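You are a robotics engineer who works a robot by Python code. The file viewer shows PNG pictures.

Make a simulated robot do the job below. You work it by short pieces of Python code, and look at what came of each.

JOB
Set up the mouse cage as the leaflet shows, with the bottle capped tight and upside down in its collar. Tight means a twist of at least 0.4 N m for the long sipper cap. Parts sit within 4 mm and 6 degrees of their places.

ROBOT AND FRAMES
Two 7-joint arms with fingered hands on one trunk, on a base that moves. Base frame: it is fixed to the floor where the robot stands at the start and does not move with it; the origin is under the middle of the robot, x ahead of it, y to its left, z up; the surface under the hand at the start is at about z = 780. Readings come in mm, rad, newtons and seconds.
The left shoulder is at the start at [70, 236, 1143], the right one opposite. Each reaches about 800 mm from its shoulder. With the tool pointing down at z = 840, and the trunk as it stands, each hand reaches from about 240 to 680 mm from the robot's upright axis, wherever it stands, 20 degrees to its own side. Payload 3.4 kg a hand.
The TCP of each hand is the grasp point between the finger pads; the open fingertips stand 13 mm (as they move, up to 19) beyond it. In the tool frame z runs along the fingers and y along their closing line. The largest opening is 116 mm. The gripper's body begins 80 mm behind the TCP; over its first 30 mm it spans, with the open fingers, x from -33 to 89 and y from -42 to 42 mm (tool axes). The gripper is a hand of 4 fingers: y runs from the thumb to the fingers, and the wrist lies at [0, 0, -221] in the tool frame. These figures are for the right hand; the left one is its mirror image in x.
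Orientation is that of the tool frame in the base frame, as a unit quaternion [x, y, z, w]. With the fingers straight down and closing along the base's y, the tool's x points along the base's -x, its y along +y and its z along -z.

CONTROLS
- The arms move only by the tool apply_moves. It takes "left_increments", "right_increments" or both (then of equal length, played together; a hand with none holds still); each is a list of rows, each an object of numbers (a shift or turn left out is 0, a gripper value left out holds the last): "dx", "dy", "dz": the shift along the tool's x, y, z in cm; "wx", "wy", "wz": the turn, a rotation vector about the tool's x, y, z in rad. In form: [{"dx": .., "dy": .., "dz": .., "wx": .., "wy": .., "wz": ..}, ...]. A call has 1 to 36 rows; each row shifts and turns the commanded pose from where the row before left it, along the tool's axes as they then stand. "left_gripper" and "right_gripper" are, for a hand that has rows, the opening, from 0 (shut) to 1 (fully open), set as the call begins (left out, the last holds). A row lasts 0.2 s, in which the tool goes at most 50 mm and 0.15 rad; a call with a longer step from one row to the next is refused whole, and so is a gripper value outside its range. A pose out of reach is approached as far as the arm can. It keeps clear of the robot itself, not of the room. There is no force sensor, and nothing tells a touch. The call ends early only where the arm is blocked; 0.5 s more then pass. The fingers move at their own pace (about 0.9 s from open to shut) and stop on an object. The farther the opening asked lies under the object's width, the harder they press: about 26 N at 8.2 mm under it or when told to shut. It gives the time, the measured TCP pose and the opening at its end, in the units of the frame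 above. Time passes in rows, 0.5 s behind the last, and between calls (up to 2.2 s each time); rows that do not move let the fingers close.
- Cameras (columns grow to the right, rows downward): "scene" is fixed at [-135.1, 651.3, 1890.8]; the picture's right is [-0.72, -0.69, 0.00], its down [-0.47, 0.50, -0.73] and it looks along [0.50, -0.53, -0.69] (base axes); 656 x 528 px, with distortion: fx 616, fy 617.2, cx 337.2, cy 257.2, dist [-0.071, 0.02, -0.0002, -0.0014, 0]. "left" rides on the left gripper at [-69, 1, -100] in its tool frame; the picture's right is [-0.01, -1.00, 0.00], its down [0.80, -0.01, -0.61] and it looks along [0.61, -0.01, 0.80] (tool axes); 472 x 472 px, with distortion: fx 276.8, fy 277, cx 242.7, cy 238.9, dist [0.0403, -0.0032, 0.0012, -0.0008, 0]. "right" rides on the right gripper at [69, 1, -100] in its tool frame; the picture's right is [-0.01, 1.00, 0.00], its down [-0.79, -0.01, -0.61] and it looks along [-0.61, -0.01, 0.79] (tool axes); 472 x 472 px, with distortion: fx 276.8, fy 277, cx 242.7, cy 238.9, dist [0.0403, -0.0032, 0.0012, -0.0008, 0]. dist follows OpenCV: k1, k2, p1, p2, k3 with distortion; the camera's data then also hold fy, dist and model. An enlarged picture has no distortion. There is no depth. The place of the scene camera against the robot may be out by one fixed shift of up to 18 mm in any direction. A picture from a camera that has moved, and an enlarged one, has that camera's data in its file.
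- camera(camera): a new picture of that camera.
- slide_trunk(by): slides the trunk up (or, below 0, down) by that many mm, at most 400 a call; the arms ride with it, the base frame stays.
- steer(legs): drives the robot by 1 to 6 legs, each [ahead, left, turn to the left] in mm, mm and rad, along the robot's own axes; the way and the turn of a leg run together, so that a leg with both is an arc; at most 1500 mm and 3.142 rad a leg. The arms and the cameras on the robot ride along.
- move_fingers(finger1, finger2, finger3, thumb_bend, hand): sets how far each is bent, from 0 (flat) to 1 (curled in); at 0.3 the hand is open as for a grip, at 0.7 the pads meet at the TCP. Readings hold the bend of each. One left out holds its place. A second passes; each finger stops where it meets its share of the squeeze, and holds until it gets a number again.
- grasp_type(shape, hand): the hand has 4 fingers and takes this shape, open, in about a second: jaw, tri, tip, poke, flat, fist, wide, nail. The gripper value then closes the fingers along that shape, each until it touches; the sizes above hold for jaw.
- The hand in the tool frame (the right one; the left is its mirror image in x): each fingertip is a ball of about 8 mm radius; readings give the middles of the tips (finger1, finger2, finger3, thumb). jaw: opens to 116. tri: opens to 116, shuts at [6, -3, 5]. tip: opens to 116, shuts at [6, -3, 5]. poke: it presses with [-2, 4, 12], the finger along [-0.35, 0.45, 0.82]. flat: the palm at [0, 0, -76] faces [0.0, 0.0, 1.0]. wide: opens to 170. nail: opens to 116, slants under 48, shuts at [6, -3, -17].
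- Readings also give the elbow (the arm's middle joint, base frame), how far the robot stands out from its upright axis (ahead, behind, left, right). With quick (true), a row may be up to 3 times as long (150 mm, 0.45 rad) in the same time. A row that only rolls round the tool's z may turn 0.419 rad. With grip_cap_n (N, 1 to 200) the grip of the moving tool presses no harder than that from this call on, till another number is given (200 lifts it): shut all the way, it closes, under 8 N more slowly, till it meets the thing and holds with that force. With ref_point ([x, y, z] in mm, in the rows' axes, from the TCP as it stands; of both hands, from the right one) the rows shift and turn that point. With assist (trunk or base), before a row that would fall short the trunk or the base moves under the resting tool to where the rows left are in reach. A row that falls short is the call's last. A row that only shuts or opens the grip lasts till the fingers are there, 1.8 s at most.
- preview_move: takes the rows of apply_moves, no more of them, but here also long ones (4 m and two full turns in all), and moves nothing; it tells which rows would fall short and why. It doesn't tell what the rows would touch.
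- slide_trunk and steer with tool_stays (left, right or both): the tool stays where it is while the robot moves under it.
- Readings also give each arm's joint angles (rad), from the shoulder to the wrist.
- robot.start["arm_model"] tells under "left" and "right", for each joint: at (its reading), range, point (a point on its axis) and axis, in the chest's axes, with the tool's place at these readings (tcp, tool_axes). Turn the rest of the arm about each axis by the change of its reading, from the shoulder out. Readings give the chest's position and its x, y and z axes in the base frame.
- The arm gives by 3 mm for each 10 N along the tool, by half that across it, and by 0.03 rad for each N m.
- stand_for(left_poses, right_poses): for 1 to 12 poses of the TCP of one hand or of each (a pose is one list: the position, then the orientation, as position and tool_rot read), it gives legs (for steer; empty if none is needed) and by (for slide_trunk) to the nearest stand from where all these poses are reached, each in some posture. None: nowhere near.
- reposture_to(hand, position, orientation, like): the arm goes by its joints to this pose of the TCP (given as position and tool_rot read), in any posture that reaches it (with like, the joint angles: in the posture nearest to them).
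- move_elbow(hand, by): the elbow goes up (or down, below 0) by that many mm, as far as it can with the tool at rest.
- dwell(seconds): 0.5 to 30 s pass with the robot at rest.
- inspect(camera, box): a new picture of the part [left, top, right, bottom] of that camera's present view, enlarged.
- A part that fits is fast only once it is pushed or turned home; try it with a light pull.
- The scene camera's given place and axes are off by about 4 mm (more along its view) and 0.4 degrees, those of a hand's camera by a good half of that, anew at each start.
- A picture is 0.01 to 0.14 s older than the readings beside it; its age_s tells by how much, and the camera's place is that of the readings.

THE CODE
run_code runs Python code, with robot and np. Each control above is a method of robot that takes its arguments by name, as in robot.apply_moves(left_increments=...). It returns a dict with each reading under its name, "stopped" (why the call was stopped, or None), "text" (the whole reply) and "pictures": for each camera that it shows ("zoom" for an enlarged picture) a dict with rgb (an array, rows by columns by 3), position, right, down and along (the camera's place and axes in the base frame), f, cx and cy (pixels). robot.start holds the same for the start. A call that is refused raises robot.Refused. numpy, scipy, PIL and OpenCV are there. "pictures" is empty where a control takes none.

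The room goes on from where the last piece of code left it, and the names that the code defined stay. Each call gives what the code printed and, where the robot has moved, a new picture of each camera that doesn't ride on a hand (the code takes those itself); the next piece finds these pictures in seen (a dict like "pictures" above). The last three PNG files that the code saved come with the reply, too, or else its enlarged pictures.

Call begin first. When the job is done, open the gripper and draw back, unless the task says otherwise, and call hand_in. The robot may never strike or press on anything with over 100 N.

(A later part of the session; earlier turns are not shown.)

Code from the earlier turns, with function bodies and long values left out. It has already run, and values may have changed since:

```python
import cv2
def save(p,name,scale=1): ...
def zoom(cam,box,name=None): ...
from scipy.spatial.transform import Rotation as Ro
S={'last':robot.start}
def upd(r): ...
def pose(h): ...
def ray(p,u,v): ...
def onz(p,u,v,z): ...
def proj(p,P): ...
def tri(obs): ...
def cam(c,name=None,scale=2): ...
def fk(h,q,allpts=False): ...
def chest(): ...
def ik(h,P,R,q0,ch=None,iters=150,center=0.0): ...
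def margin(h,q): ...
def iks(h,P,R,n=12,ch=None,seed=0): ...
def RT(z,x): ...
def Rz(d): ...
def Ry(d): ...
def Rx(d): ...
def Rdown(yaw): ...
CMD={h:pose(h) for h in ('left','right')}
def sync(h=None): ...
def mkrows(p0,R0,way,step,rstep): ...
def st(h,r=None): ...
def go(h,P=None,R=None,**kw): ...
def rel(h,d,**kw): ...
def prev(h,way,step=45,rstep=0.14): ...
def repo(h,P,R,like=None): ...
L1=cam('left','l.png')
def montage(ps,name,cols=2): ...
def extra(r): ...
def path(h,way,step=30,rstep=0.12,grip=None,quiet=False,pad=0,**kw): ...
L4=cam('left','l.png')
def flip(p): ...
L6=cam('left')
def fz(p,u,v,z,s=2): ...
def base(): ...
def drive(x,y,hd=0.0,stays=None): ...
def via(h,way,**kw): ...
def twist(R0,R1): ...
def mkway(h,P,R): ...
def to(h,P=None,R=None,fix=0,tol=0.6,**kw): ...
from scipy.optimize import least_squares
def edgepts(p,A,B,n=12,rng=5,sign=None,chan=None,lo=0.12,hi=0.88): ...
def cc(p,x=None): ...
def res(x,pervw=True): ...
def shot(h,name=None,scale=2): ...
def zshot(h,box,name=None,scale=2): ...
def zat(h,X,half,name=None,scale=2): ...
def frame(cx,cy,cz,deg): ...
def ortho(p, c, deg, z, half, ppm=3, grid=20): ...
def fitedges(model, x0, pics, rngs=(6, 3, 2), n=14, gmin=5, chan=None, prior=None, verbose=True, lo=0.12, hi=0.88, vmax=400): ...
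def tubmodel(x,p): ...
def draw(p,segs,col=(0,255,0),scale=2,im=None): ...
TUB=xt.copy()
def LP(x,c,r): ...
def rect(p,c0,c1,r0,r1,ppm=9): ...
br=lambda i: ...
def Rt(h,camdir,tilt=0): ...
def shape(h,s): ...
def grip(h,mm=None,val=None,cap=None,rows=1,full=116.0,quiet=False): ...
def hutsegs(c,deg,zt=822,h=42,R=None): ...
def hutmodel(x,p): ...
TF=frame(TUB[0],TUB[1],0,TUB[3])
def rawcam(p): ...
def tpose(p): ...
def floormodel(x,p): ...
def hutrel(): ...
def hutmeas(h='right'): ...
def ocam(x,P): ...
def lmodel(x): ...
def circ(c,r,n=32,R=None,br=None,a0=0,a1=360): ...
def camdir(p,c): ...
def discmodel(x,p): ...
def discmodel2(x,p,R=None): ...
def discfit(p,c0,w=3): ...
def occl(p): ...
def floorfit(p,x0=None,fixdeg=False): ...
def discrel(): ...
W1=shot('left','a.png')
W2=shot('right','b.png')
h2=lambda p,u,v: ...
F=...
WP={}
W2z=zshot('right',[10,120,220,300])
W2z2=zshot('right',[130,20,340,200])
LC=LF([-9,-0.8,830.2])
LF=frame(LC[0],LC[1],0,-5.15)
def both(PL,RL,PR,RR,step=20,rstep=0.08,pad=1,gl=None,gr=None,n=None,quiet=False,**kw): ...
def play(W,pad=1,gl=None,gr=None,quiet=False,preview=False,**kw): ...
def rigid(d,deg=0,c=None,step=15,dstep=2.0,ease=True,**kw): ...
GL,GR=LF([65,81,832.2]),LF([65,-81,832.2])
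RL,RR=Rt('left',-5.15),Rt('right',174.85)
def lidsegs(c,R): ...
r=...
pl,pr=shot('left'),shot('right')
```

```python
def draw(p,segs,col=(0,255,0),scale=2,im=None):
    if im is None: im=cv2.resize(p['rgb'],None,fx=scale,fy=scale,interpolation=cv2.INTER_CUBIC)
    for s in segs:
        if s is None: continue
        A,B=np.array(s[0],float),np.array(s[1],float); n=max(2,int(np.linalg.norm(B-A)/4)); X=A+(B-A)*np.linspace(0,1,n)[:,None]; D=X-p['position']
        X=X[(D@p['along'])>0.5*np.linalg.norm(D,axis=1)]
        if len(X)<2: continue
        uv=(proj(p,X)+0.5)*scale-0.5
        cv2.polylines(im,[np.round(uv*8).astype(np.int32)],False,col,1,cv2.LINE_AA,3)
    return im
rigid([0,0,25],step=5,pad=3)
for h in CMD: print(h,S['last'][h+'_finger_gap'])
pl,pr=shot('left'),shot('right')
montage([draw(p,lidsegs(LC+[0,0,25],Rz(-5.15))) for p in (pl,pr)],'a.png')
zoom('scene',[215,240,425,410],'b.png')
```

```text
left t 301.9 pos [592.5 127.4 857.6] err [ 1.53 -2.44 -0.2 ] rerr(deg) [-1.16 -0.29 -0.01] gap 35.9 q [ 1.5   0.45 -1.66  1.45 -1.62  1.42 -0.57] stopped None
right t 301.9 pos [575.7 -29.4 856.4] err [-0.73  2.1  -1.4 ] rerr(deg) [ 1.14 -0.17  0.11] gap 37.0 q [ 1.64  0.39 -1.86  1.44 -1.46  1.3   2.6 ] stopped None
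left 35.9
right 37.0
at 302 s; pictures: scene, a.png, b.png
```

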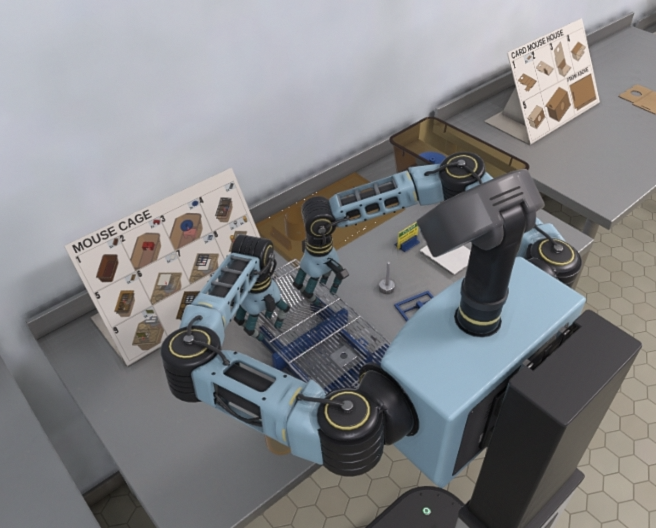

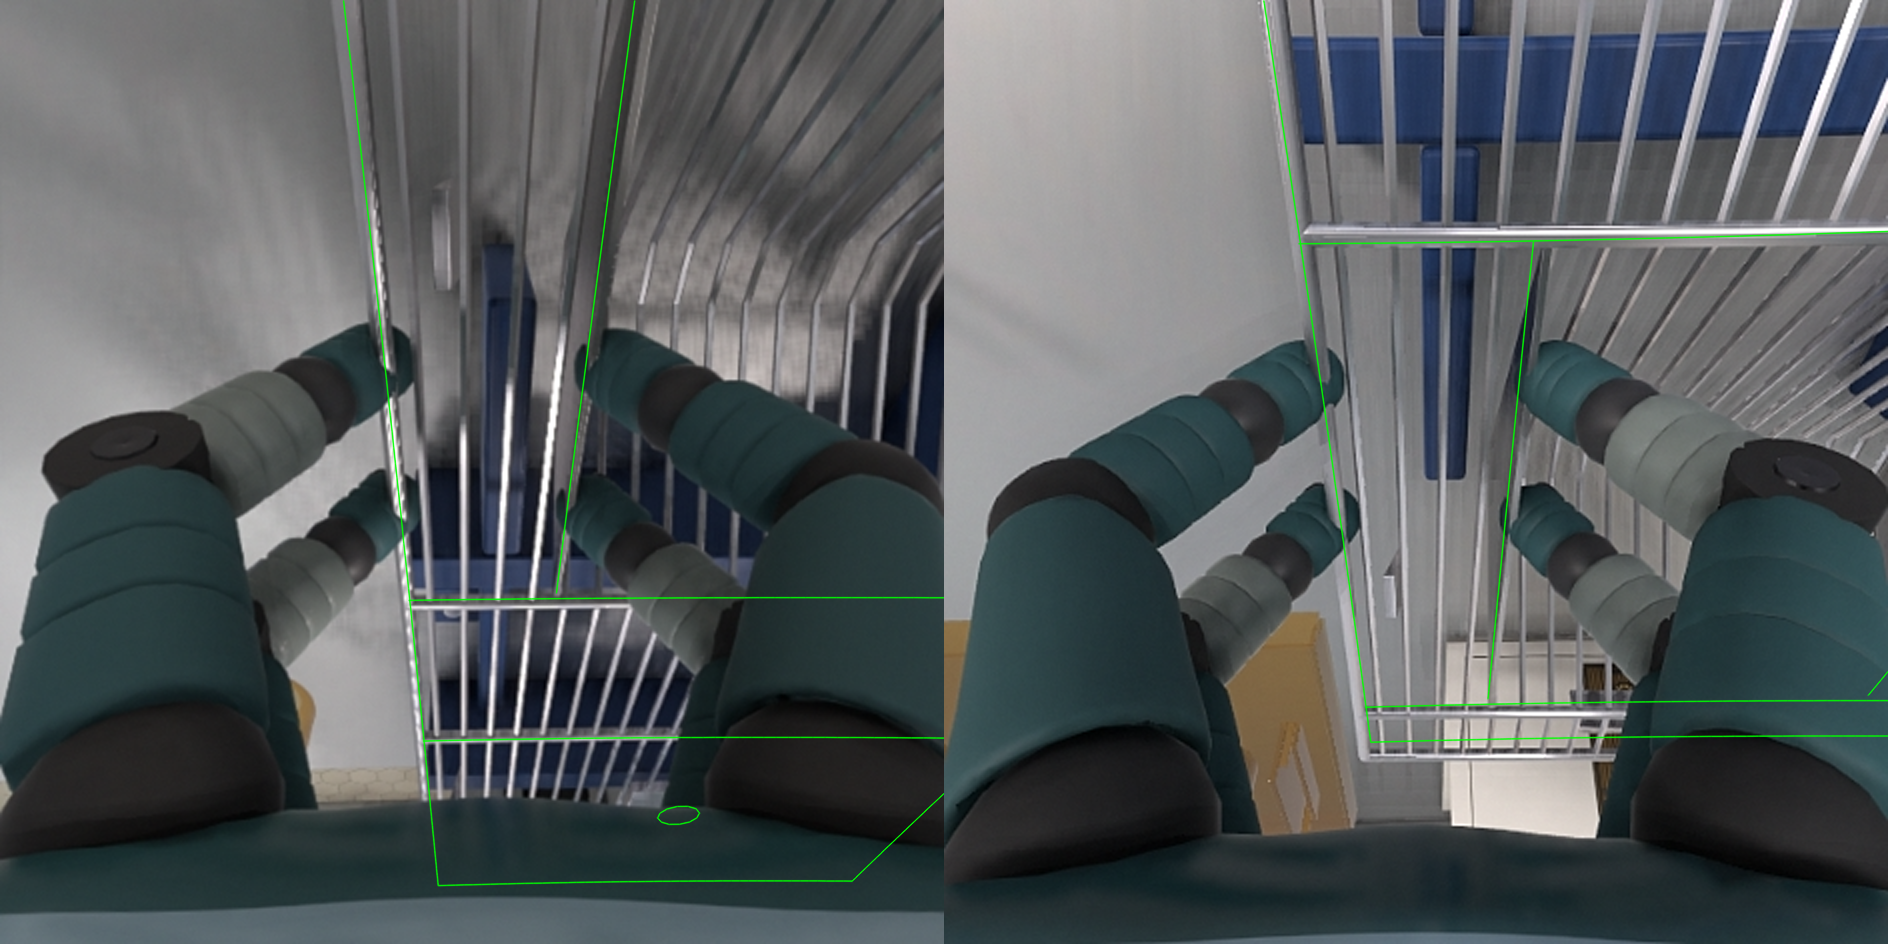

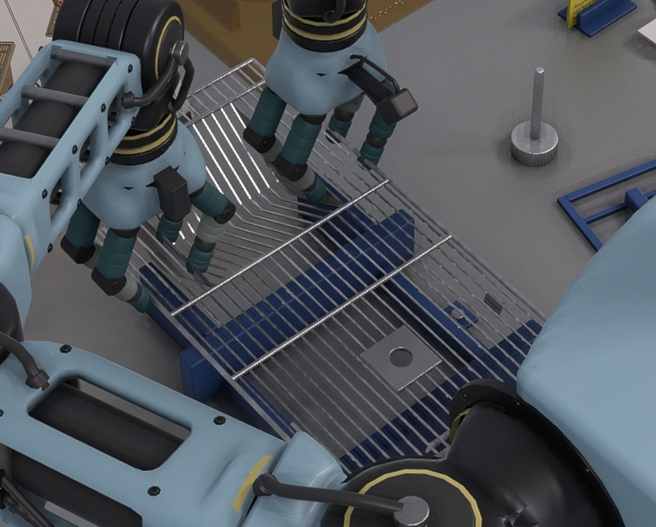

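```python
rigid([0,0,150],step=15,pad=3)
pl,pr=shot('left'),shot('right')
def lidR(x): return Ro.from_rotvec(np.radians([x[4],x[5],0])).as_matrix()@Rz(x[3])
def lidmodel(x,p):
    R=lidR(x); c=np.array(x[:3]); o=(p['position']-c)@R; out=[]
    def wire(a,b,r):
        a,b=np.array(a,float),np.array(b,float); t=(b-a)/np.linalg.norm(b-a); n=np.cross(t,o-a); n/=np.linalg.norm(n)
        for s in (1,-1): out.append((c+R@(a+s*r*n),c+R@(b+s*r*n),None))
    if p['hand']=='left':
        wire((19.5,98,2),(19.5,50,2),2); wire((-51.5,98,2),(-51.5,15,2),1.6); wire((100,100,0),(155,100,0),2); wire((-60,100,0),(25,100,0),2)
    else:
        wire((19.5,-98,2),(19.5,20,2),2); wire((160.5,-98,2),(160.5,-10,2),2); wire((185,-98,0),(185,-10,0),2); wire((-25,-100,0),(30,-100,0),2); wire((105,-100,0),(183,-100,0),2)
    return out
x0=[*(LC+[0,0,177]),-5.15,0,-1.3]
xw,_=fitedges(lidmodel,x0,[pl,pr],n=10,rngs=(3,2,1.5),gmin=3)
montage([draw(p,lidmodel(xw,p)) for p in (pl,pr)],'a.png')
```

```text
left t 305.6 pos [ 593.5  128.6 1008.8] err [ 2.53 -1.24  1.  ] rerr(deg) [-1.05 -0.41 -0.01] gap 36.0 q [ 1.77  0.44 -1.56  1.43 -1.41  1.67 -0.58] stopped None
right t 305.6 pos [ 576.2  -30.7 1006.7] err [-0.23  0.8  -1.1 ] rerr(deg) [ 1.36 -0.29 -0.01] gap 36.9 q [ 1.89  0.41 -1.73  1.42 -1.27  1.56  2.57] stopped None
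n 103 med 0.24 x [ 519.8    55.08 1005.93   -5.53    1.51   -2.31]
at 306 s; pictures: scene, a.png
```

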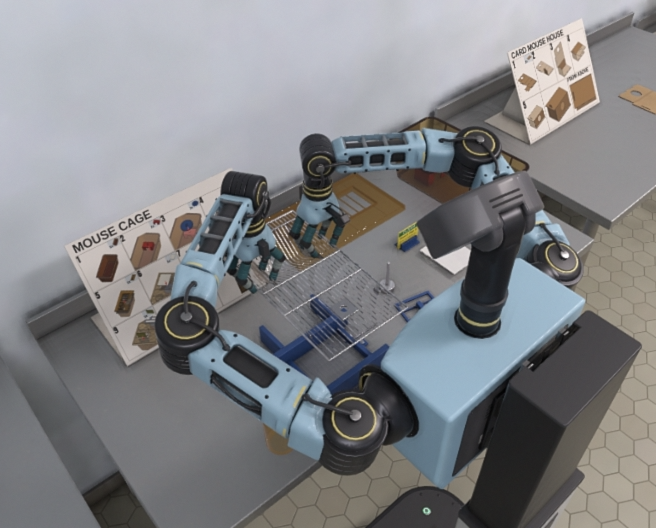

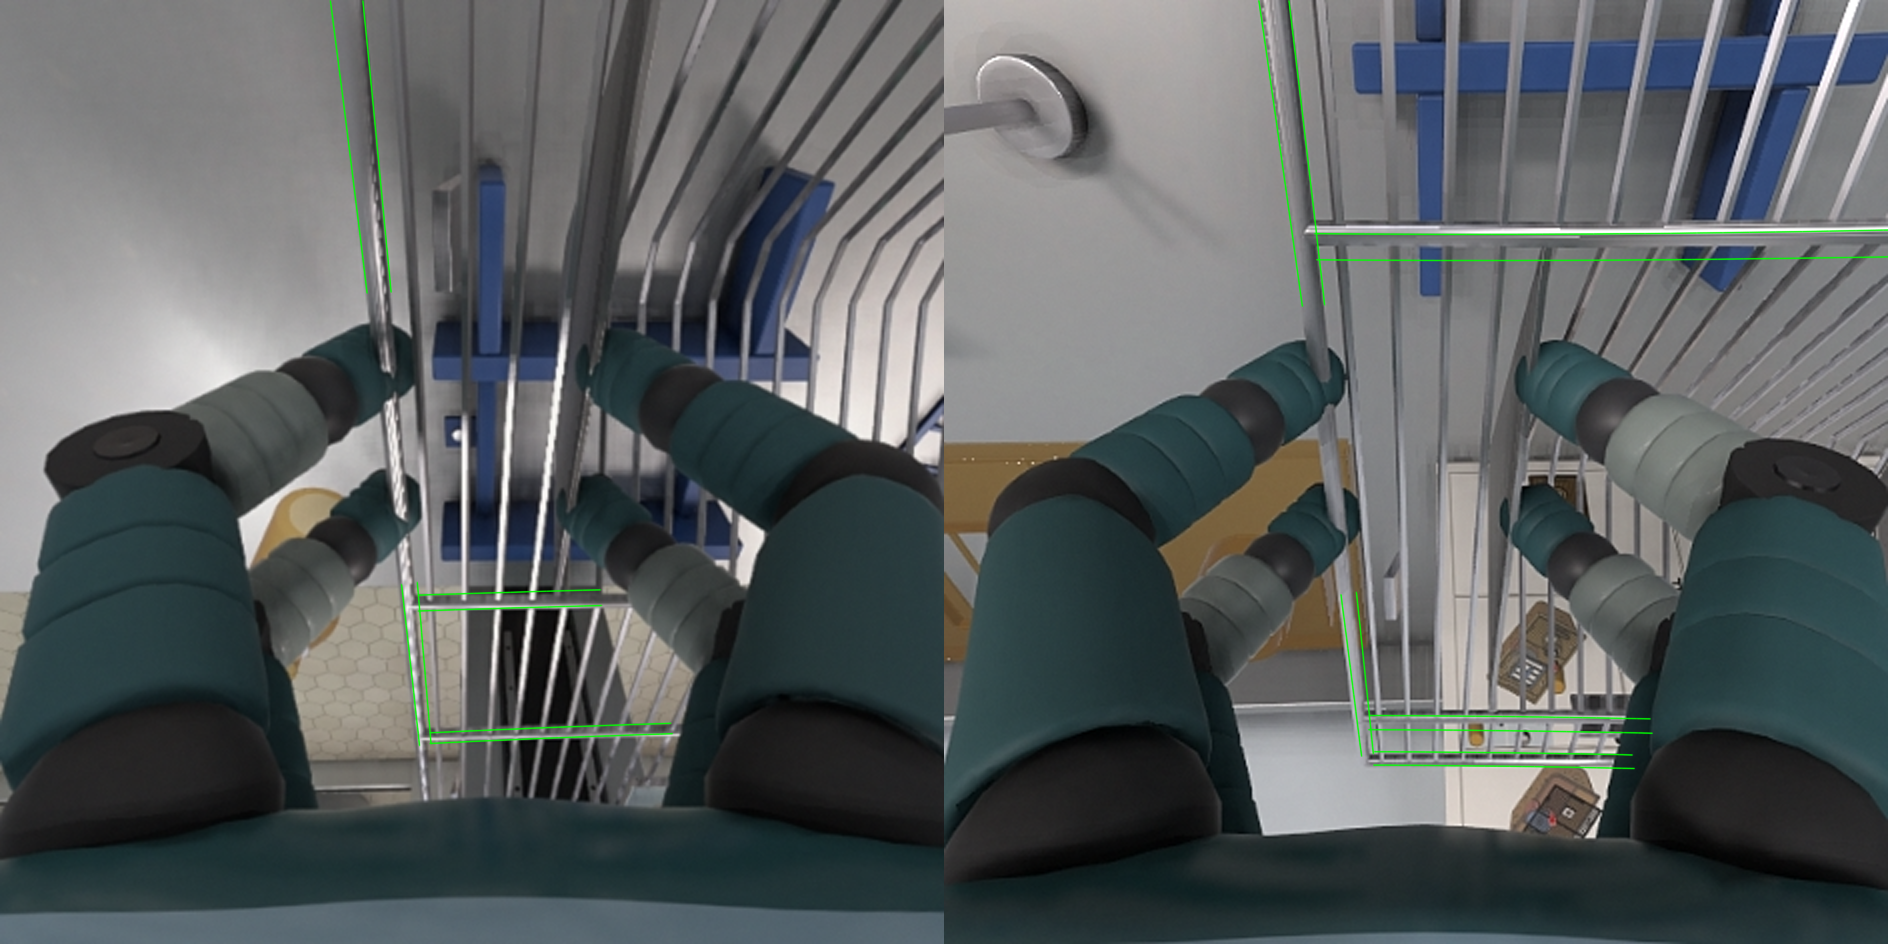

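```python
def carry(x,y,hd):
    b0=base(); old={h:(CMD[h][0].copy(),CMD[h][1].copy()) for h in CMD}; m0={h:pose(h) for h in CMD}
    drive(x,y,hd)
    return b0
carry(110,-380,np.radians(-18))
pl,pr=shot('left'),shot('right')
montage([draw(p,[]) for p in (pl,pr)],'a.png')
zb=zoom('scene',[400,320,640,513],'b.png')
for h in CMD: print(h,S['last'][h+'_finger_gap'])
```

```text
base [ 108.3  -383.8    -0.32] stopped None {} out [612.0, 263.0, 388.0, 390.0]
left [ 626.4 -467.7 1009.7]
right [ 573.8 -619.1 1006.9]
left 36.2
right 36.9
at 309 s; pictures: scene, a.png, b.png
```

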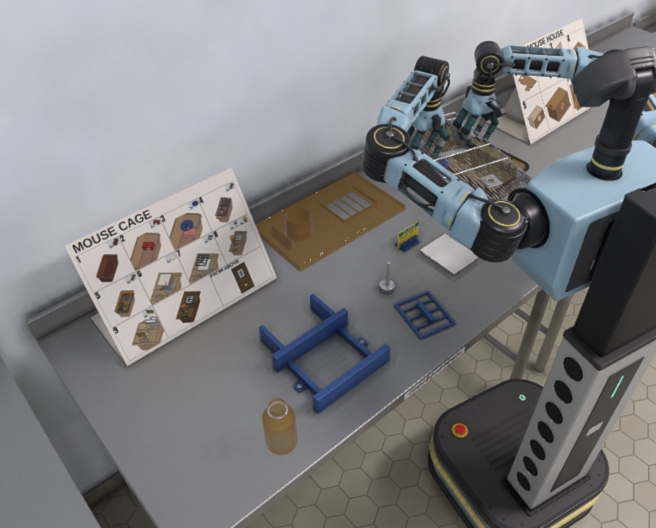

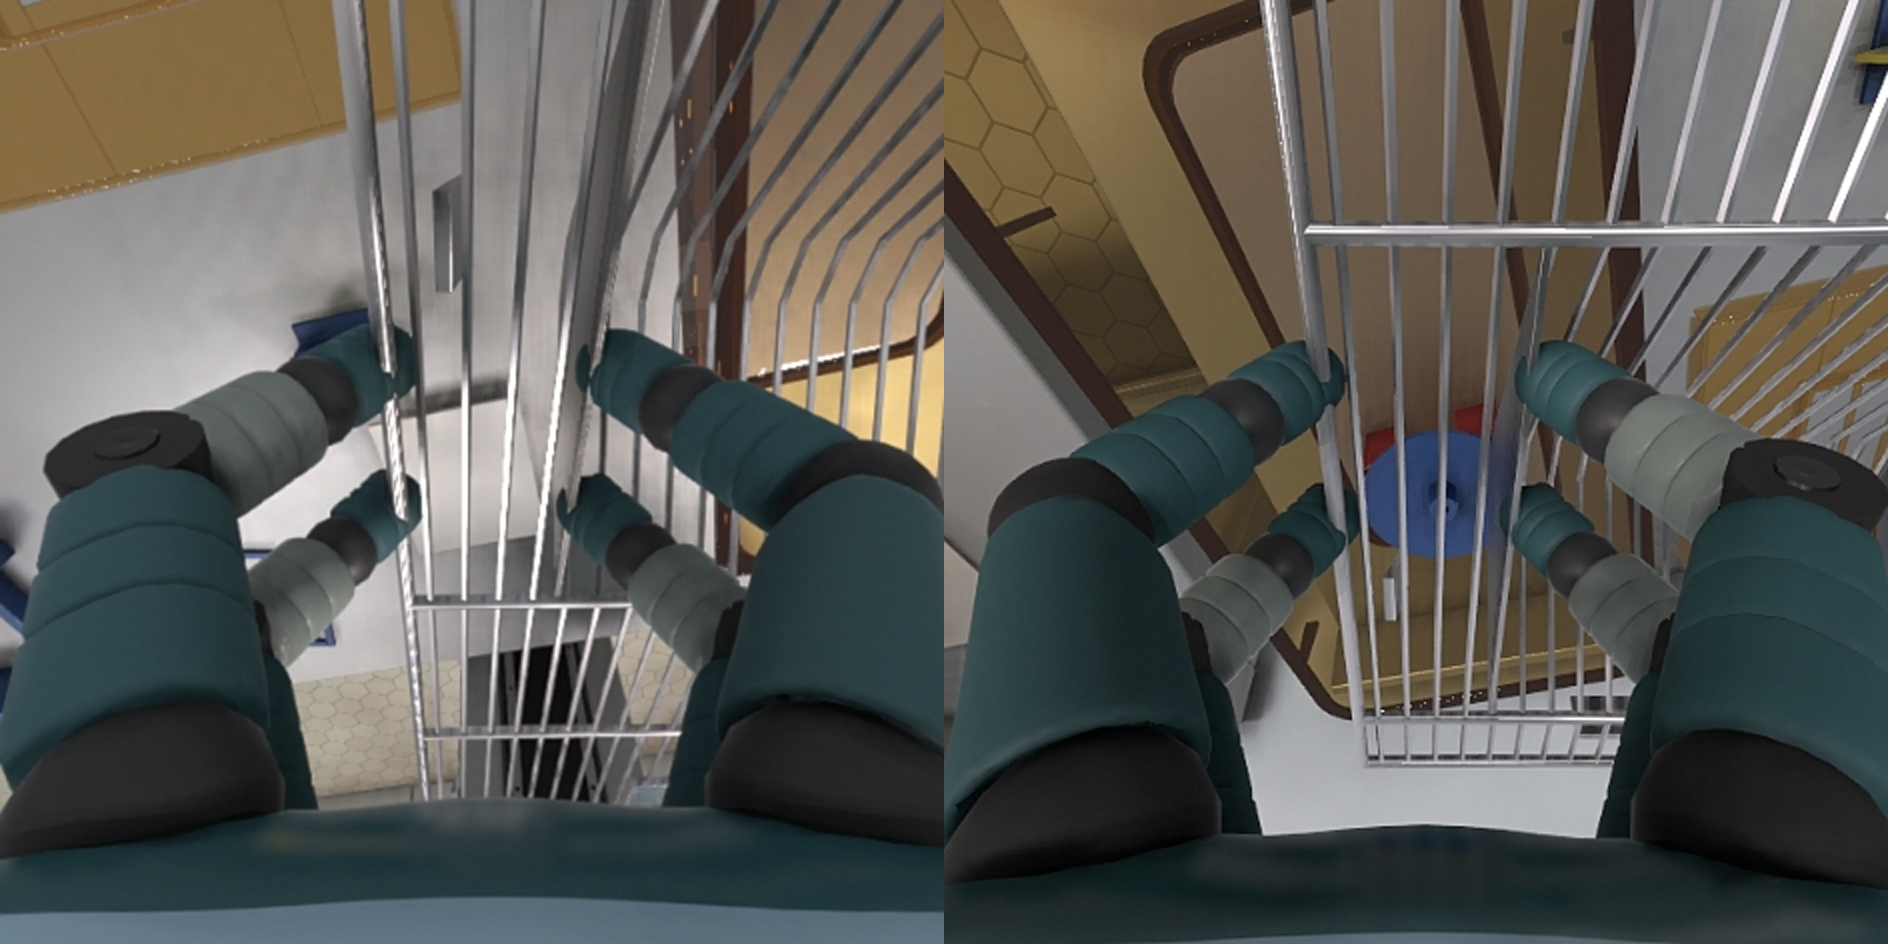

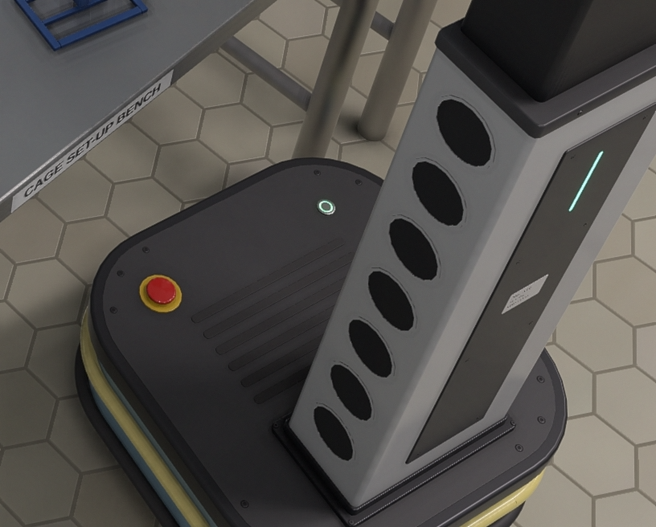

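```python
b=base(); 
for z in (200,230,260):
    P=np.array([onz(zb,u,v,z) for u,v in [(215,510),(100,345),(92,290),(110,250),(150,227),(270,167),(310,158),(360,166),(383,181),(545,350),(567,410),(545,470),(460,525)]])
    print(z,np.round(((P-[b[0],b[1],0])@Rz(np.degrees(b[2])))[:,:2]).tolist())
P=np.array([onz(zb,u,v,20) for u,v in [(75,370),(95,430),(160,510)]]); print(np.round(((P-[b[0],b[1],0])@Rz(np.degrees(b[2])))[:,:2]))
print('leg2 foot',onz(zb,370,135,0))
for z in (230,300): print('leg1 at',z,onz(zb,312,150,z))
print(tri([(zb,290,92),(L6,471.5-737/2,471.5-460/2)]))
b=base(); 
for (bx,by,hd) in [(180,-380,-18),(200,-390,-20),(180,-390,-25)]:
    ch=(np.array([bx,by,1140.]),Rz(hd)); out=[]
    for h,y,cd in (('left',81,-3),('right',-81,177)):
        for z in (1005,915):
            q,ep,er=ik(h,TF([65,y,z]),Rt(h,cd),S['last'][h+'_joint angles'],ch); out.append((h,z,round(ep,1),np.round(q,2)))
    print(bx,by,hd); [print('  ',o) for o in out]
```

```text
200 [[-81.0, 198.0], [133.0, 195.0], [195.0, 162.0], [229.0, 112.0], [232.0, 51.0], [232.0, -133.0], [219.0, -185.0], [180.0, -232.0], [149.0, -242.0], [-112.0, -247.0], [-176.0, -214.0], [-214.0, -141.0], [-215.0, -18.0]]
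230 [[-90.0, 210.0], [121.0, 207.0], [182.0, 175.0], [215.0, 127.0], [219.0, 66.0], [218.0, -114.0], [205.0, -166.0], [167.0, -212.0], [137.0, -222.0], [-120.0, -227.0], [-183.0, -194.0], [-220.0, -123.0], [-221.0, -2.0]]
260 [[-98.0, 223.0], [108.0, 220.0], [169.0, 189.0], [201.0, 141.0], [205.0, 82.0], [204.0, -96.0], [192.0, -147.0], [154.0, -192.0], [125.0, -202.0], [-128.0, -206.0], [-190.0, -174.0], [-226.0, -104.0], [-227.0, 15.0]]
[[193. 166.]
 [116. 189.]
 [ -1. 179.]]
leg2 foot [ 264.42 -872.58    0.  ]
leg1 at 230 [ 256.18 -617.66  230.  ]
leg1 at 300 [ 239.69 -564.18  300.  ]
(array([ 315.41, -693.93,  203.77]), [15.6, 15.6])
180 -380 -18
   ('left', 1005, np.float64(0.0), array([ 1.75, -0.1 , -1.6 ,  0.72, -1.41,  1.68, -0.48]))
   ('left', 915, np.float64(0.0), array([ 1.6 , -0.06, -1.66,  0.81, -1.48,  1.53, -0.45]))
   ('right', 1005, np.float64(0.0), array([ 1.81,  0.37, -1.75,  0.93, -1.34,  1.64,  1.85]))
   ('right', 915, np.float64(0.0), array([ 1.68,  0.4 , -1.8 ,  0.99, -1.38,  1.47,  1.88]))
200 -390 -20
   ('left', 1005, np.float64(0.0), array([ 1.76,  0.08, -1.59,  1.03, -1.4 ,  1.67, -0.32]))
   ('left', 915, np.float64(0.0), array([ 1.62,  0.11, -1.67,  1.09, -1.49,  1.52, -0.3 ]))
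   ('right', 1005, np.float64(0.3), array([ 1.82,  0.39, -1.74,  1.04, -1.33,  1.63,  1.92]))
   ('right', 915, np.float64(0.2), array([ 1.69,  0.41, -1.8 ,  1.1 , -1.39,  1.46,  1.94]))
180 -390 -25
   ('left', 1005, np.float64(0.2), array([ 1.76,  0.22, -1.6 ,  1.09, -1.41,  1.67, -0.32]))
   ('left', 915, np.float64(0.0), array([ 1.62,  0.25, -1.67,  1.14, -1.49,  1.51, -0.29]))
   ('right', 1005, np.float64(0.0), array([ 1.78,  0.05, -1.73,  0.58, -1.33,  1.66,  1.71]))
   ('right', 915, np.float64(0.0), array([ 1.64,  0.09, -1.78,  0.68, -1.37,  1.5 ,  1.76]))
at 309 s; pictures: none, as the robot has not moved
```

```python
drive(185,-380,base()[2])
mid=(CMD['left'][0]+CMD['right'][0])/2; d=CMD['left'][0]-CMD['right'][0]; ang=np.degrees(np.arctan2(d[1],d[0]))-90; print(mid,ang,np.linalg.norm(d))
tg=TF([65.5,0,mid[2]])
rigid(tg-mid,TUB[3]-ang,step=15,pad=2)
pl,pr=shot('left'),shot('right')
montage([draw(p,tubmodel(TUB,p)) for p in (pl,pr)],'a.png')
zs=zoom('scene',[380,90,560,235],'b.png')
```

```text
base [ 191.2  -379.3    -0.32] stopped None {} out [612.0, 263.0, 391.0, 388.0]
left [ 704.4 -460.1 1009.3]
right [ 652.9 -609.9 1008.4]
[ 678.65 -535.   1008.85] -18.972545670820708 158.40801747386396
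left t 314.7 pos [ 705.2 -572.9 1009.8] err [ 0.28 -0.68  0.5 ] rerr(deg) [-0.29 -0.15 -0.03] gap 35.6 q [ 1.77 -0.   -1.57  0.91 -1.42  1.66 -0.38] stopped None
right t 314.7 pos [ 694.7 -731.1 1006.5] err [-1.79 -0.7  -1.9 ] rerr(deg) [ 0.15  0.11 -0.03] gap 36.3 q [ 1.82  0.43 -1.73  1.03 -1.32  1.63  1.89] stopped None
at 315 s; pictures: scene, a.png, b.png
```

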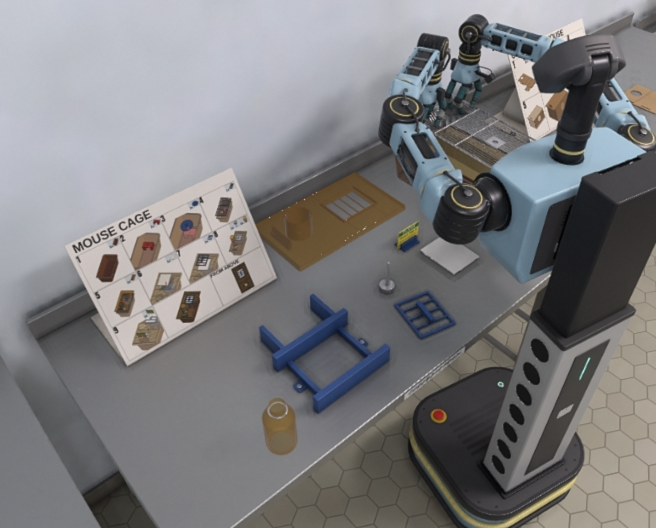

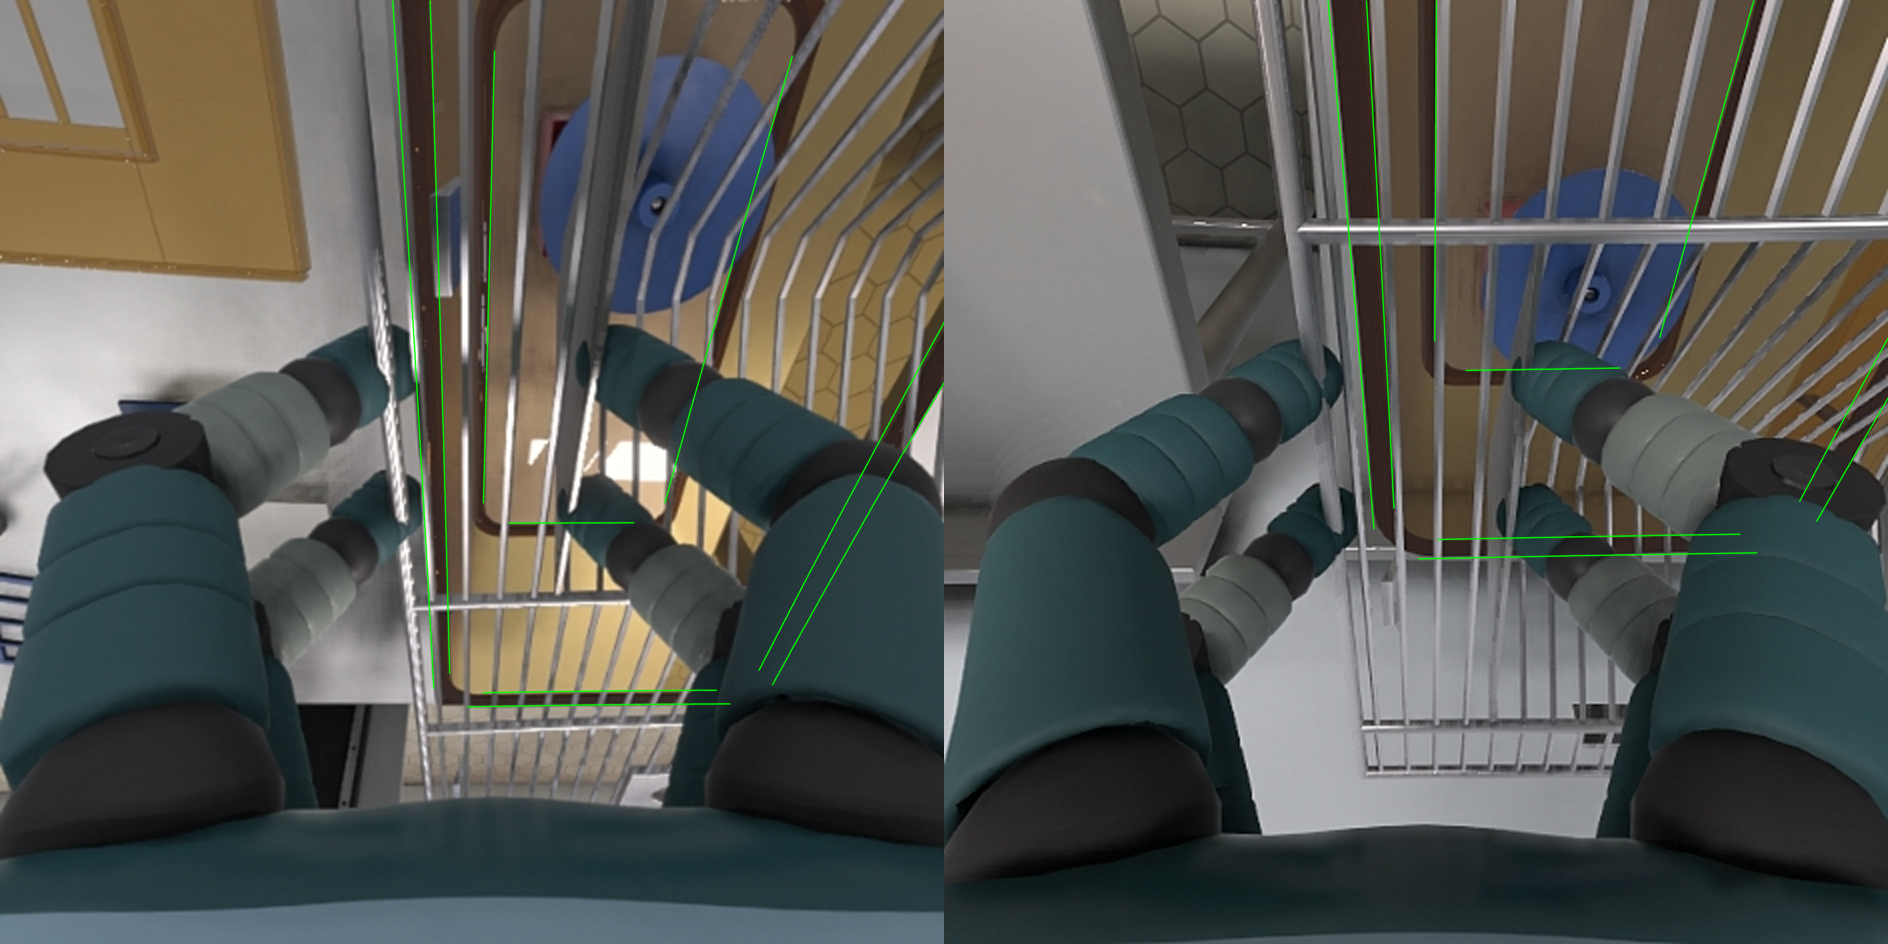

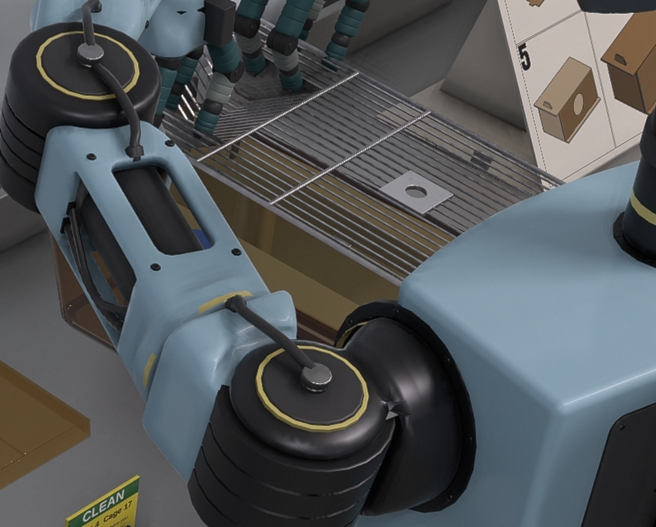

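```python
MP=[('left',(19.5,100.5,2)),('left',(-51.5,100.5,2)),('right',(19.5,-101,2)),('right',(160.5,-101,2)),('right',(186,-101,0))]
def lidfit(pl,pr,px,x0,extra_l=(),extra_r=()):
    P={'left':pl,'right':pr}
    def rs(x):
        R=lidR(x); r=[]
        for (h,m),uv in zip(MP,px): r+=list(proj(P[h],x[:3]+R@np.array(m))[0]-(np.array(uv)/2-0.25))
        for h,ex in (('left',extra_l),('right',extra_r)):
            for (a,b),uv in ex:
                A,B=x[:3]+R@np.array(a),x[:3]+R@np.array(b); o,d=ray(P[h],uv[0]/2-0.25,uv[1]/2-0.25); N=np.cross(A-o,B-o); r.append(277*N@d/np.linalg.norm(N))
        return r
    s=least_squares(rs,x0); print('lid',s.x,'res',s.fun,'in tub',(s.x[:3]-[TUB[0],TUB[1],TUB[2]])@Rz(TUB[3])); return s.x
xw=lidfit(pl,pr,[(415,604),(427,728),(356,231),(418,728),(422,773)],[*TF([0,0,1005]),-3,0,-3],
  extra_l=[(((19.5,100,2),(19.5,0,2)),(625,598)),(((-51.5,100,2),(-51.5,0,2)),(680,722)),(((0,100,0),(100,100,0)),(348,2))],
  extra_r=[(((19.5,-100,2),(19.5,0,2)),(940,226)),(((185,-100,0),(185,0,0)),(670,768)),(((0,-100,0),(100,-100,0)),(323,2))])
montage([draw(p,lidsegs(xw[:3],lidR(xw))) for p in (pl,pr)],'a.png')
```

```text
lid [ 633.54 -649.56 1002.51   -2.53    1.9    -4.68] res [-3.97  0.06 -2.46  0.73 -5.52  1.   -2.96  0.04 -1.62 -2.05  1.64  2.77  4.44  0.88 -0.21 -0.42] in tub [-1.67 -1.82 87.02]
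at 315 s; pictures: a.png
```

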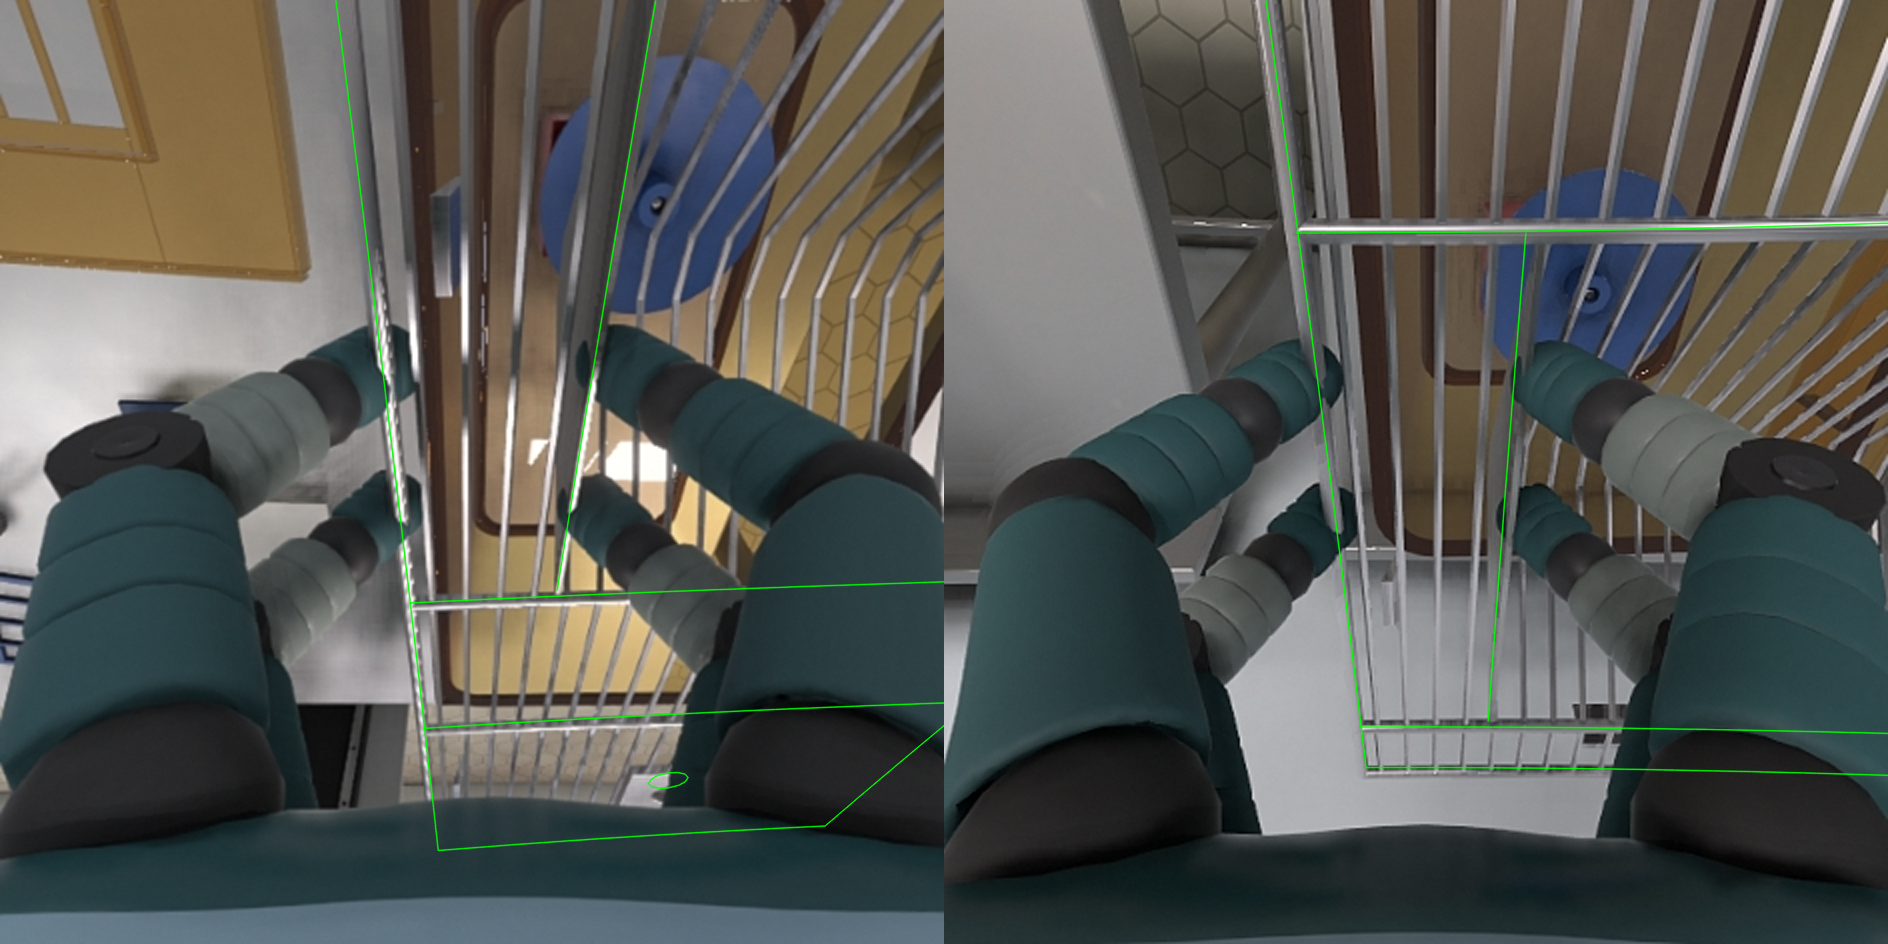

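```python
ax=Rz(TUB[3])@np.array([0,1,0.]); Rp=Ro.from_rotvec(ax*np.radians(4.2)).as_matrix()
dz=-62
both(CMD['left'][0]+[0,0,dz],Rp@CMD['left'][1],CMD['right'][0]+[0,0,dz],Rp@CMD['right'][1],step=10,pad=1)
pl,pr=shot('left'),shot('right')
zl=zshot('left',[180,260,360,440]); zr=zshot('right',[180,280,340,440])
montage([draw(p,tubmodel(TUB,p)) for p in (pl,pr)],'a.png')
montage([draw(p,[]) for p in (zl,zr)],'b.png')
zs=zoom('scene',[420,90,540,187],'c.png')
```

```text
left t 316.5 pos [ 704.8 -573.3  946.2] err [-0.12 -1.08 -1.1 ] rerr(deg) [-0.2  -0.11  0.04] gap 35.6 q [ 1.65 -0.02 -1.6   0.84 -1.42  1.6  -0.43] stopped None
right t 316.5 pos [ 695.7 -730.6  945.4] err [-0.79 -0.2  -1.  ] rerr(deg) [ 0.02  0.16 -0.2 ] gap 36.6 q [ 1.71  0.38 -1.76  0.95 -1.34  1.59  1.85] stopped None
at 316 s; pictures: scene, a.png, b.png, c.png
```

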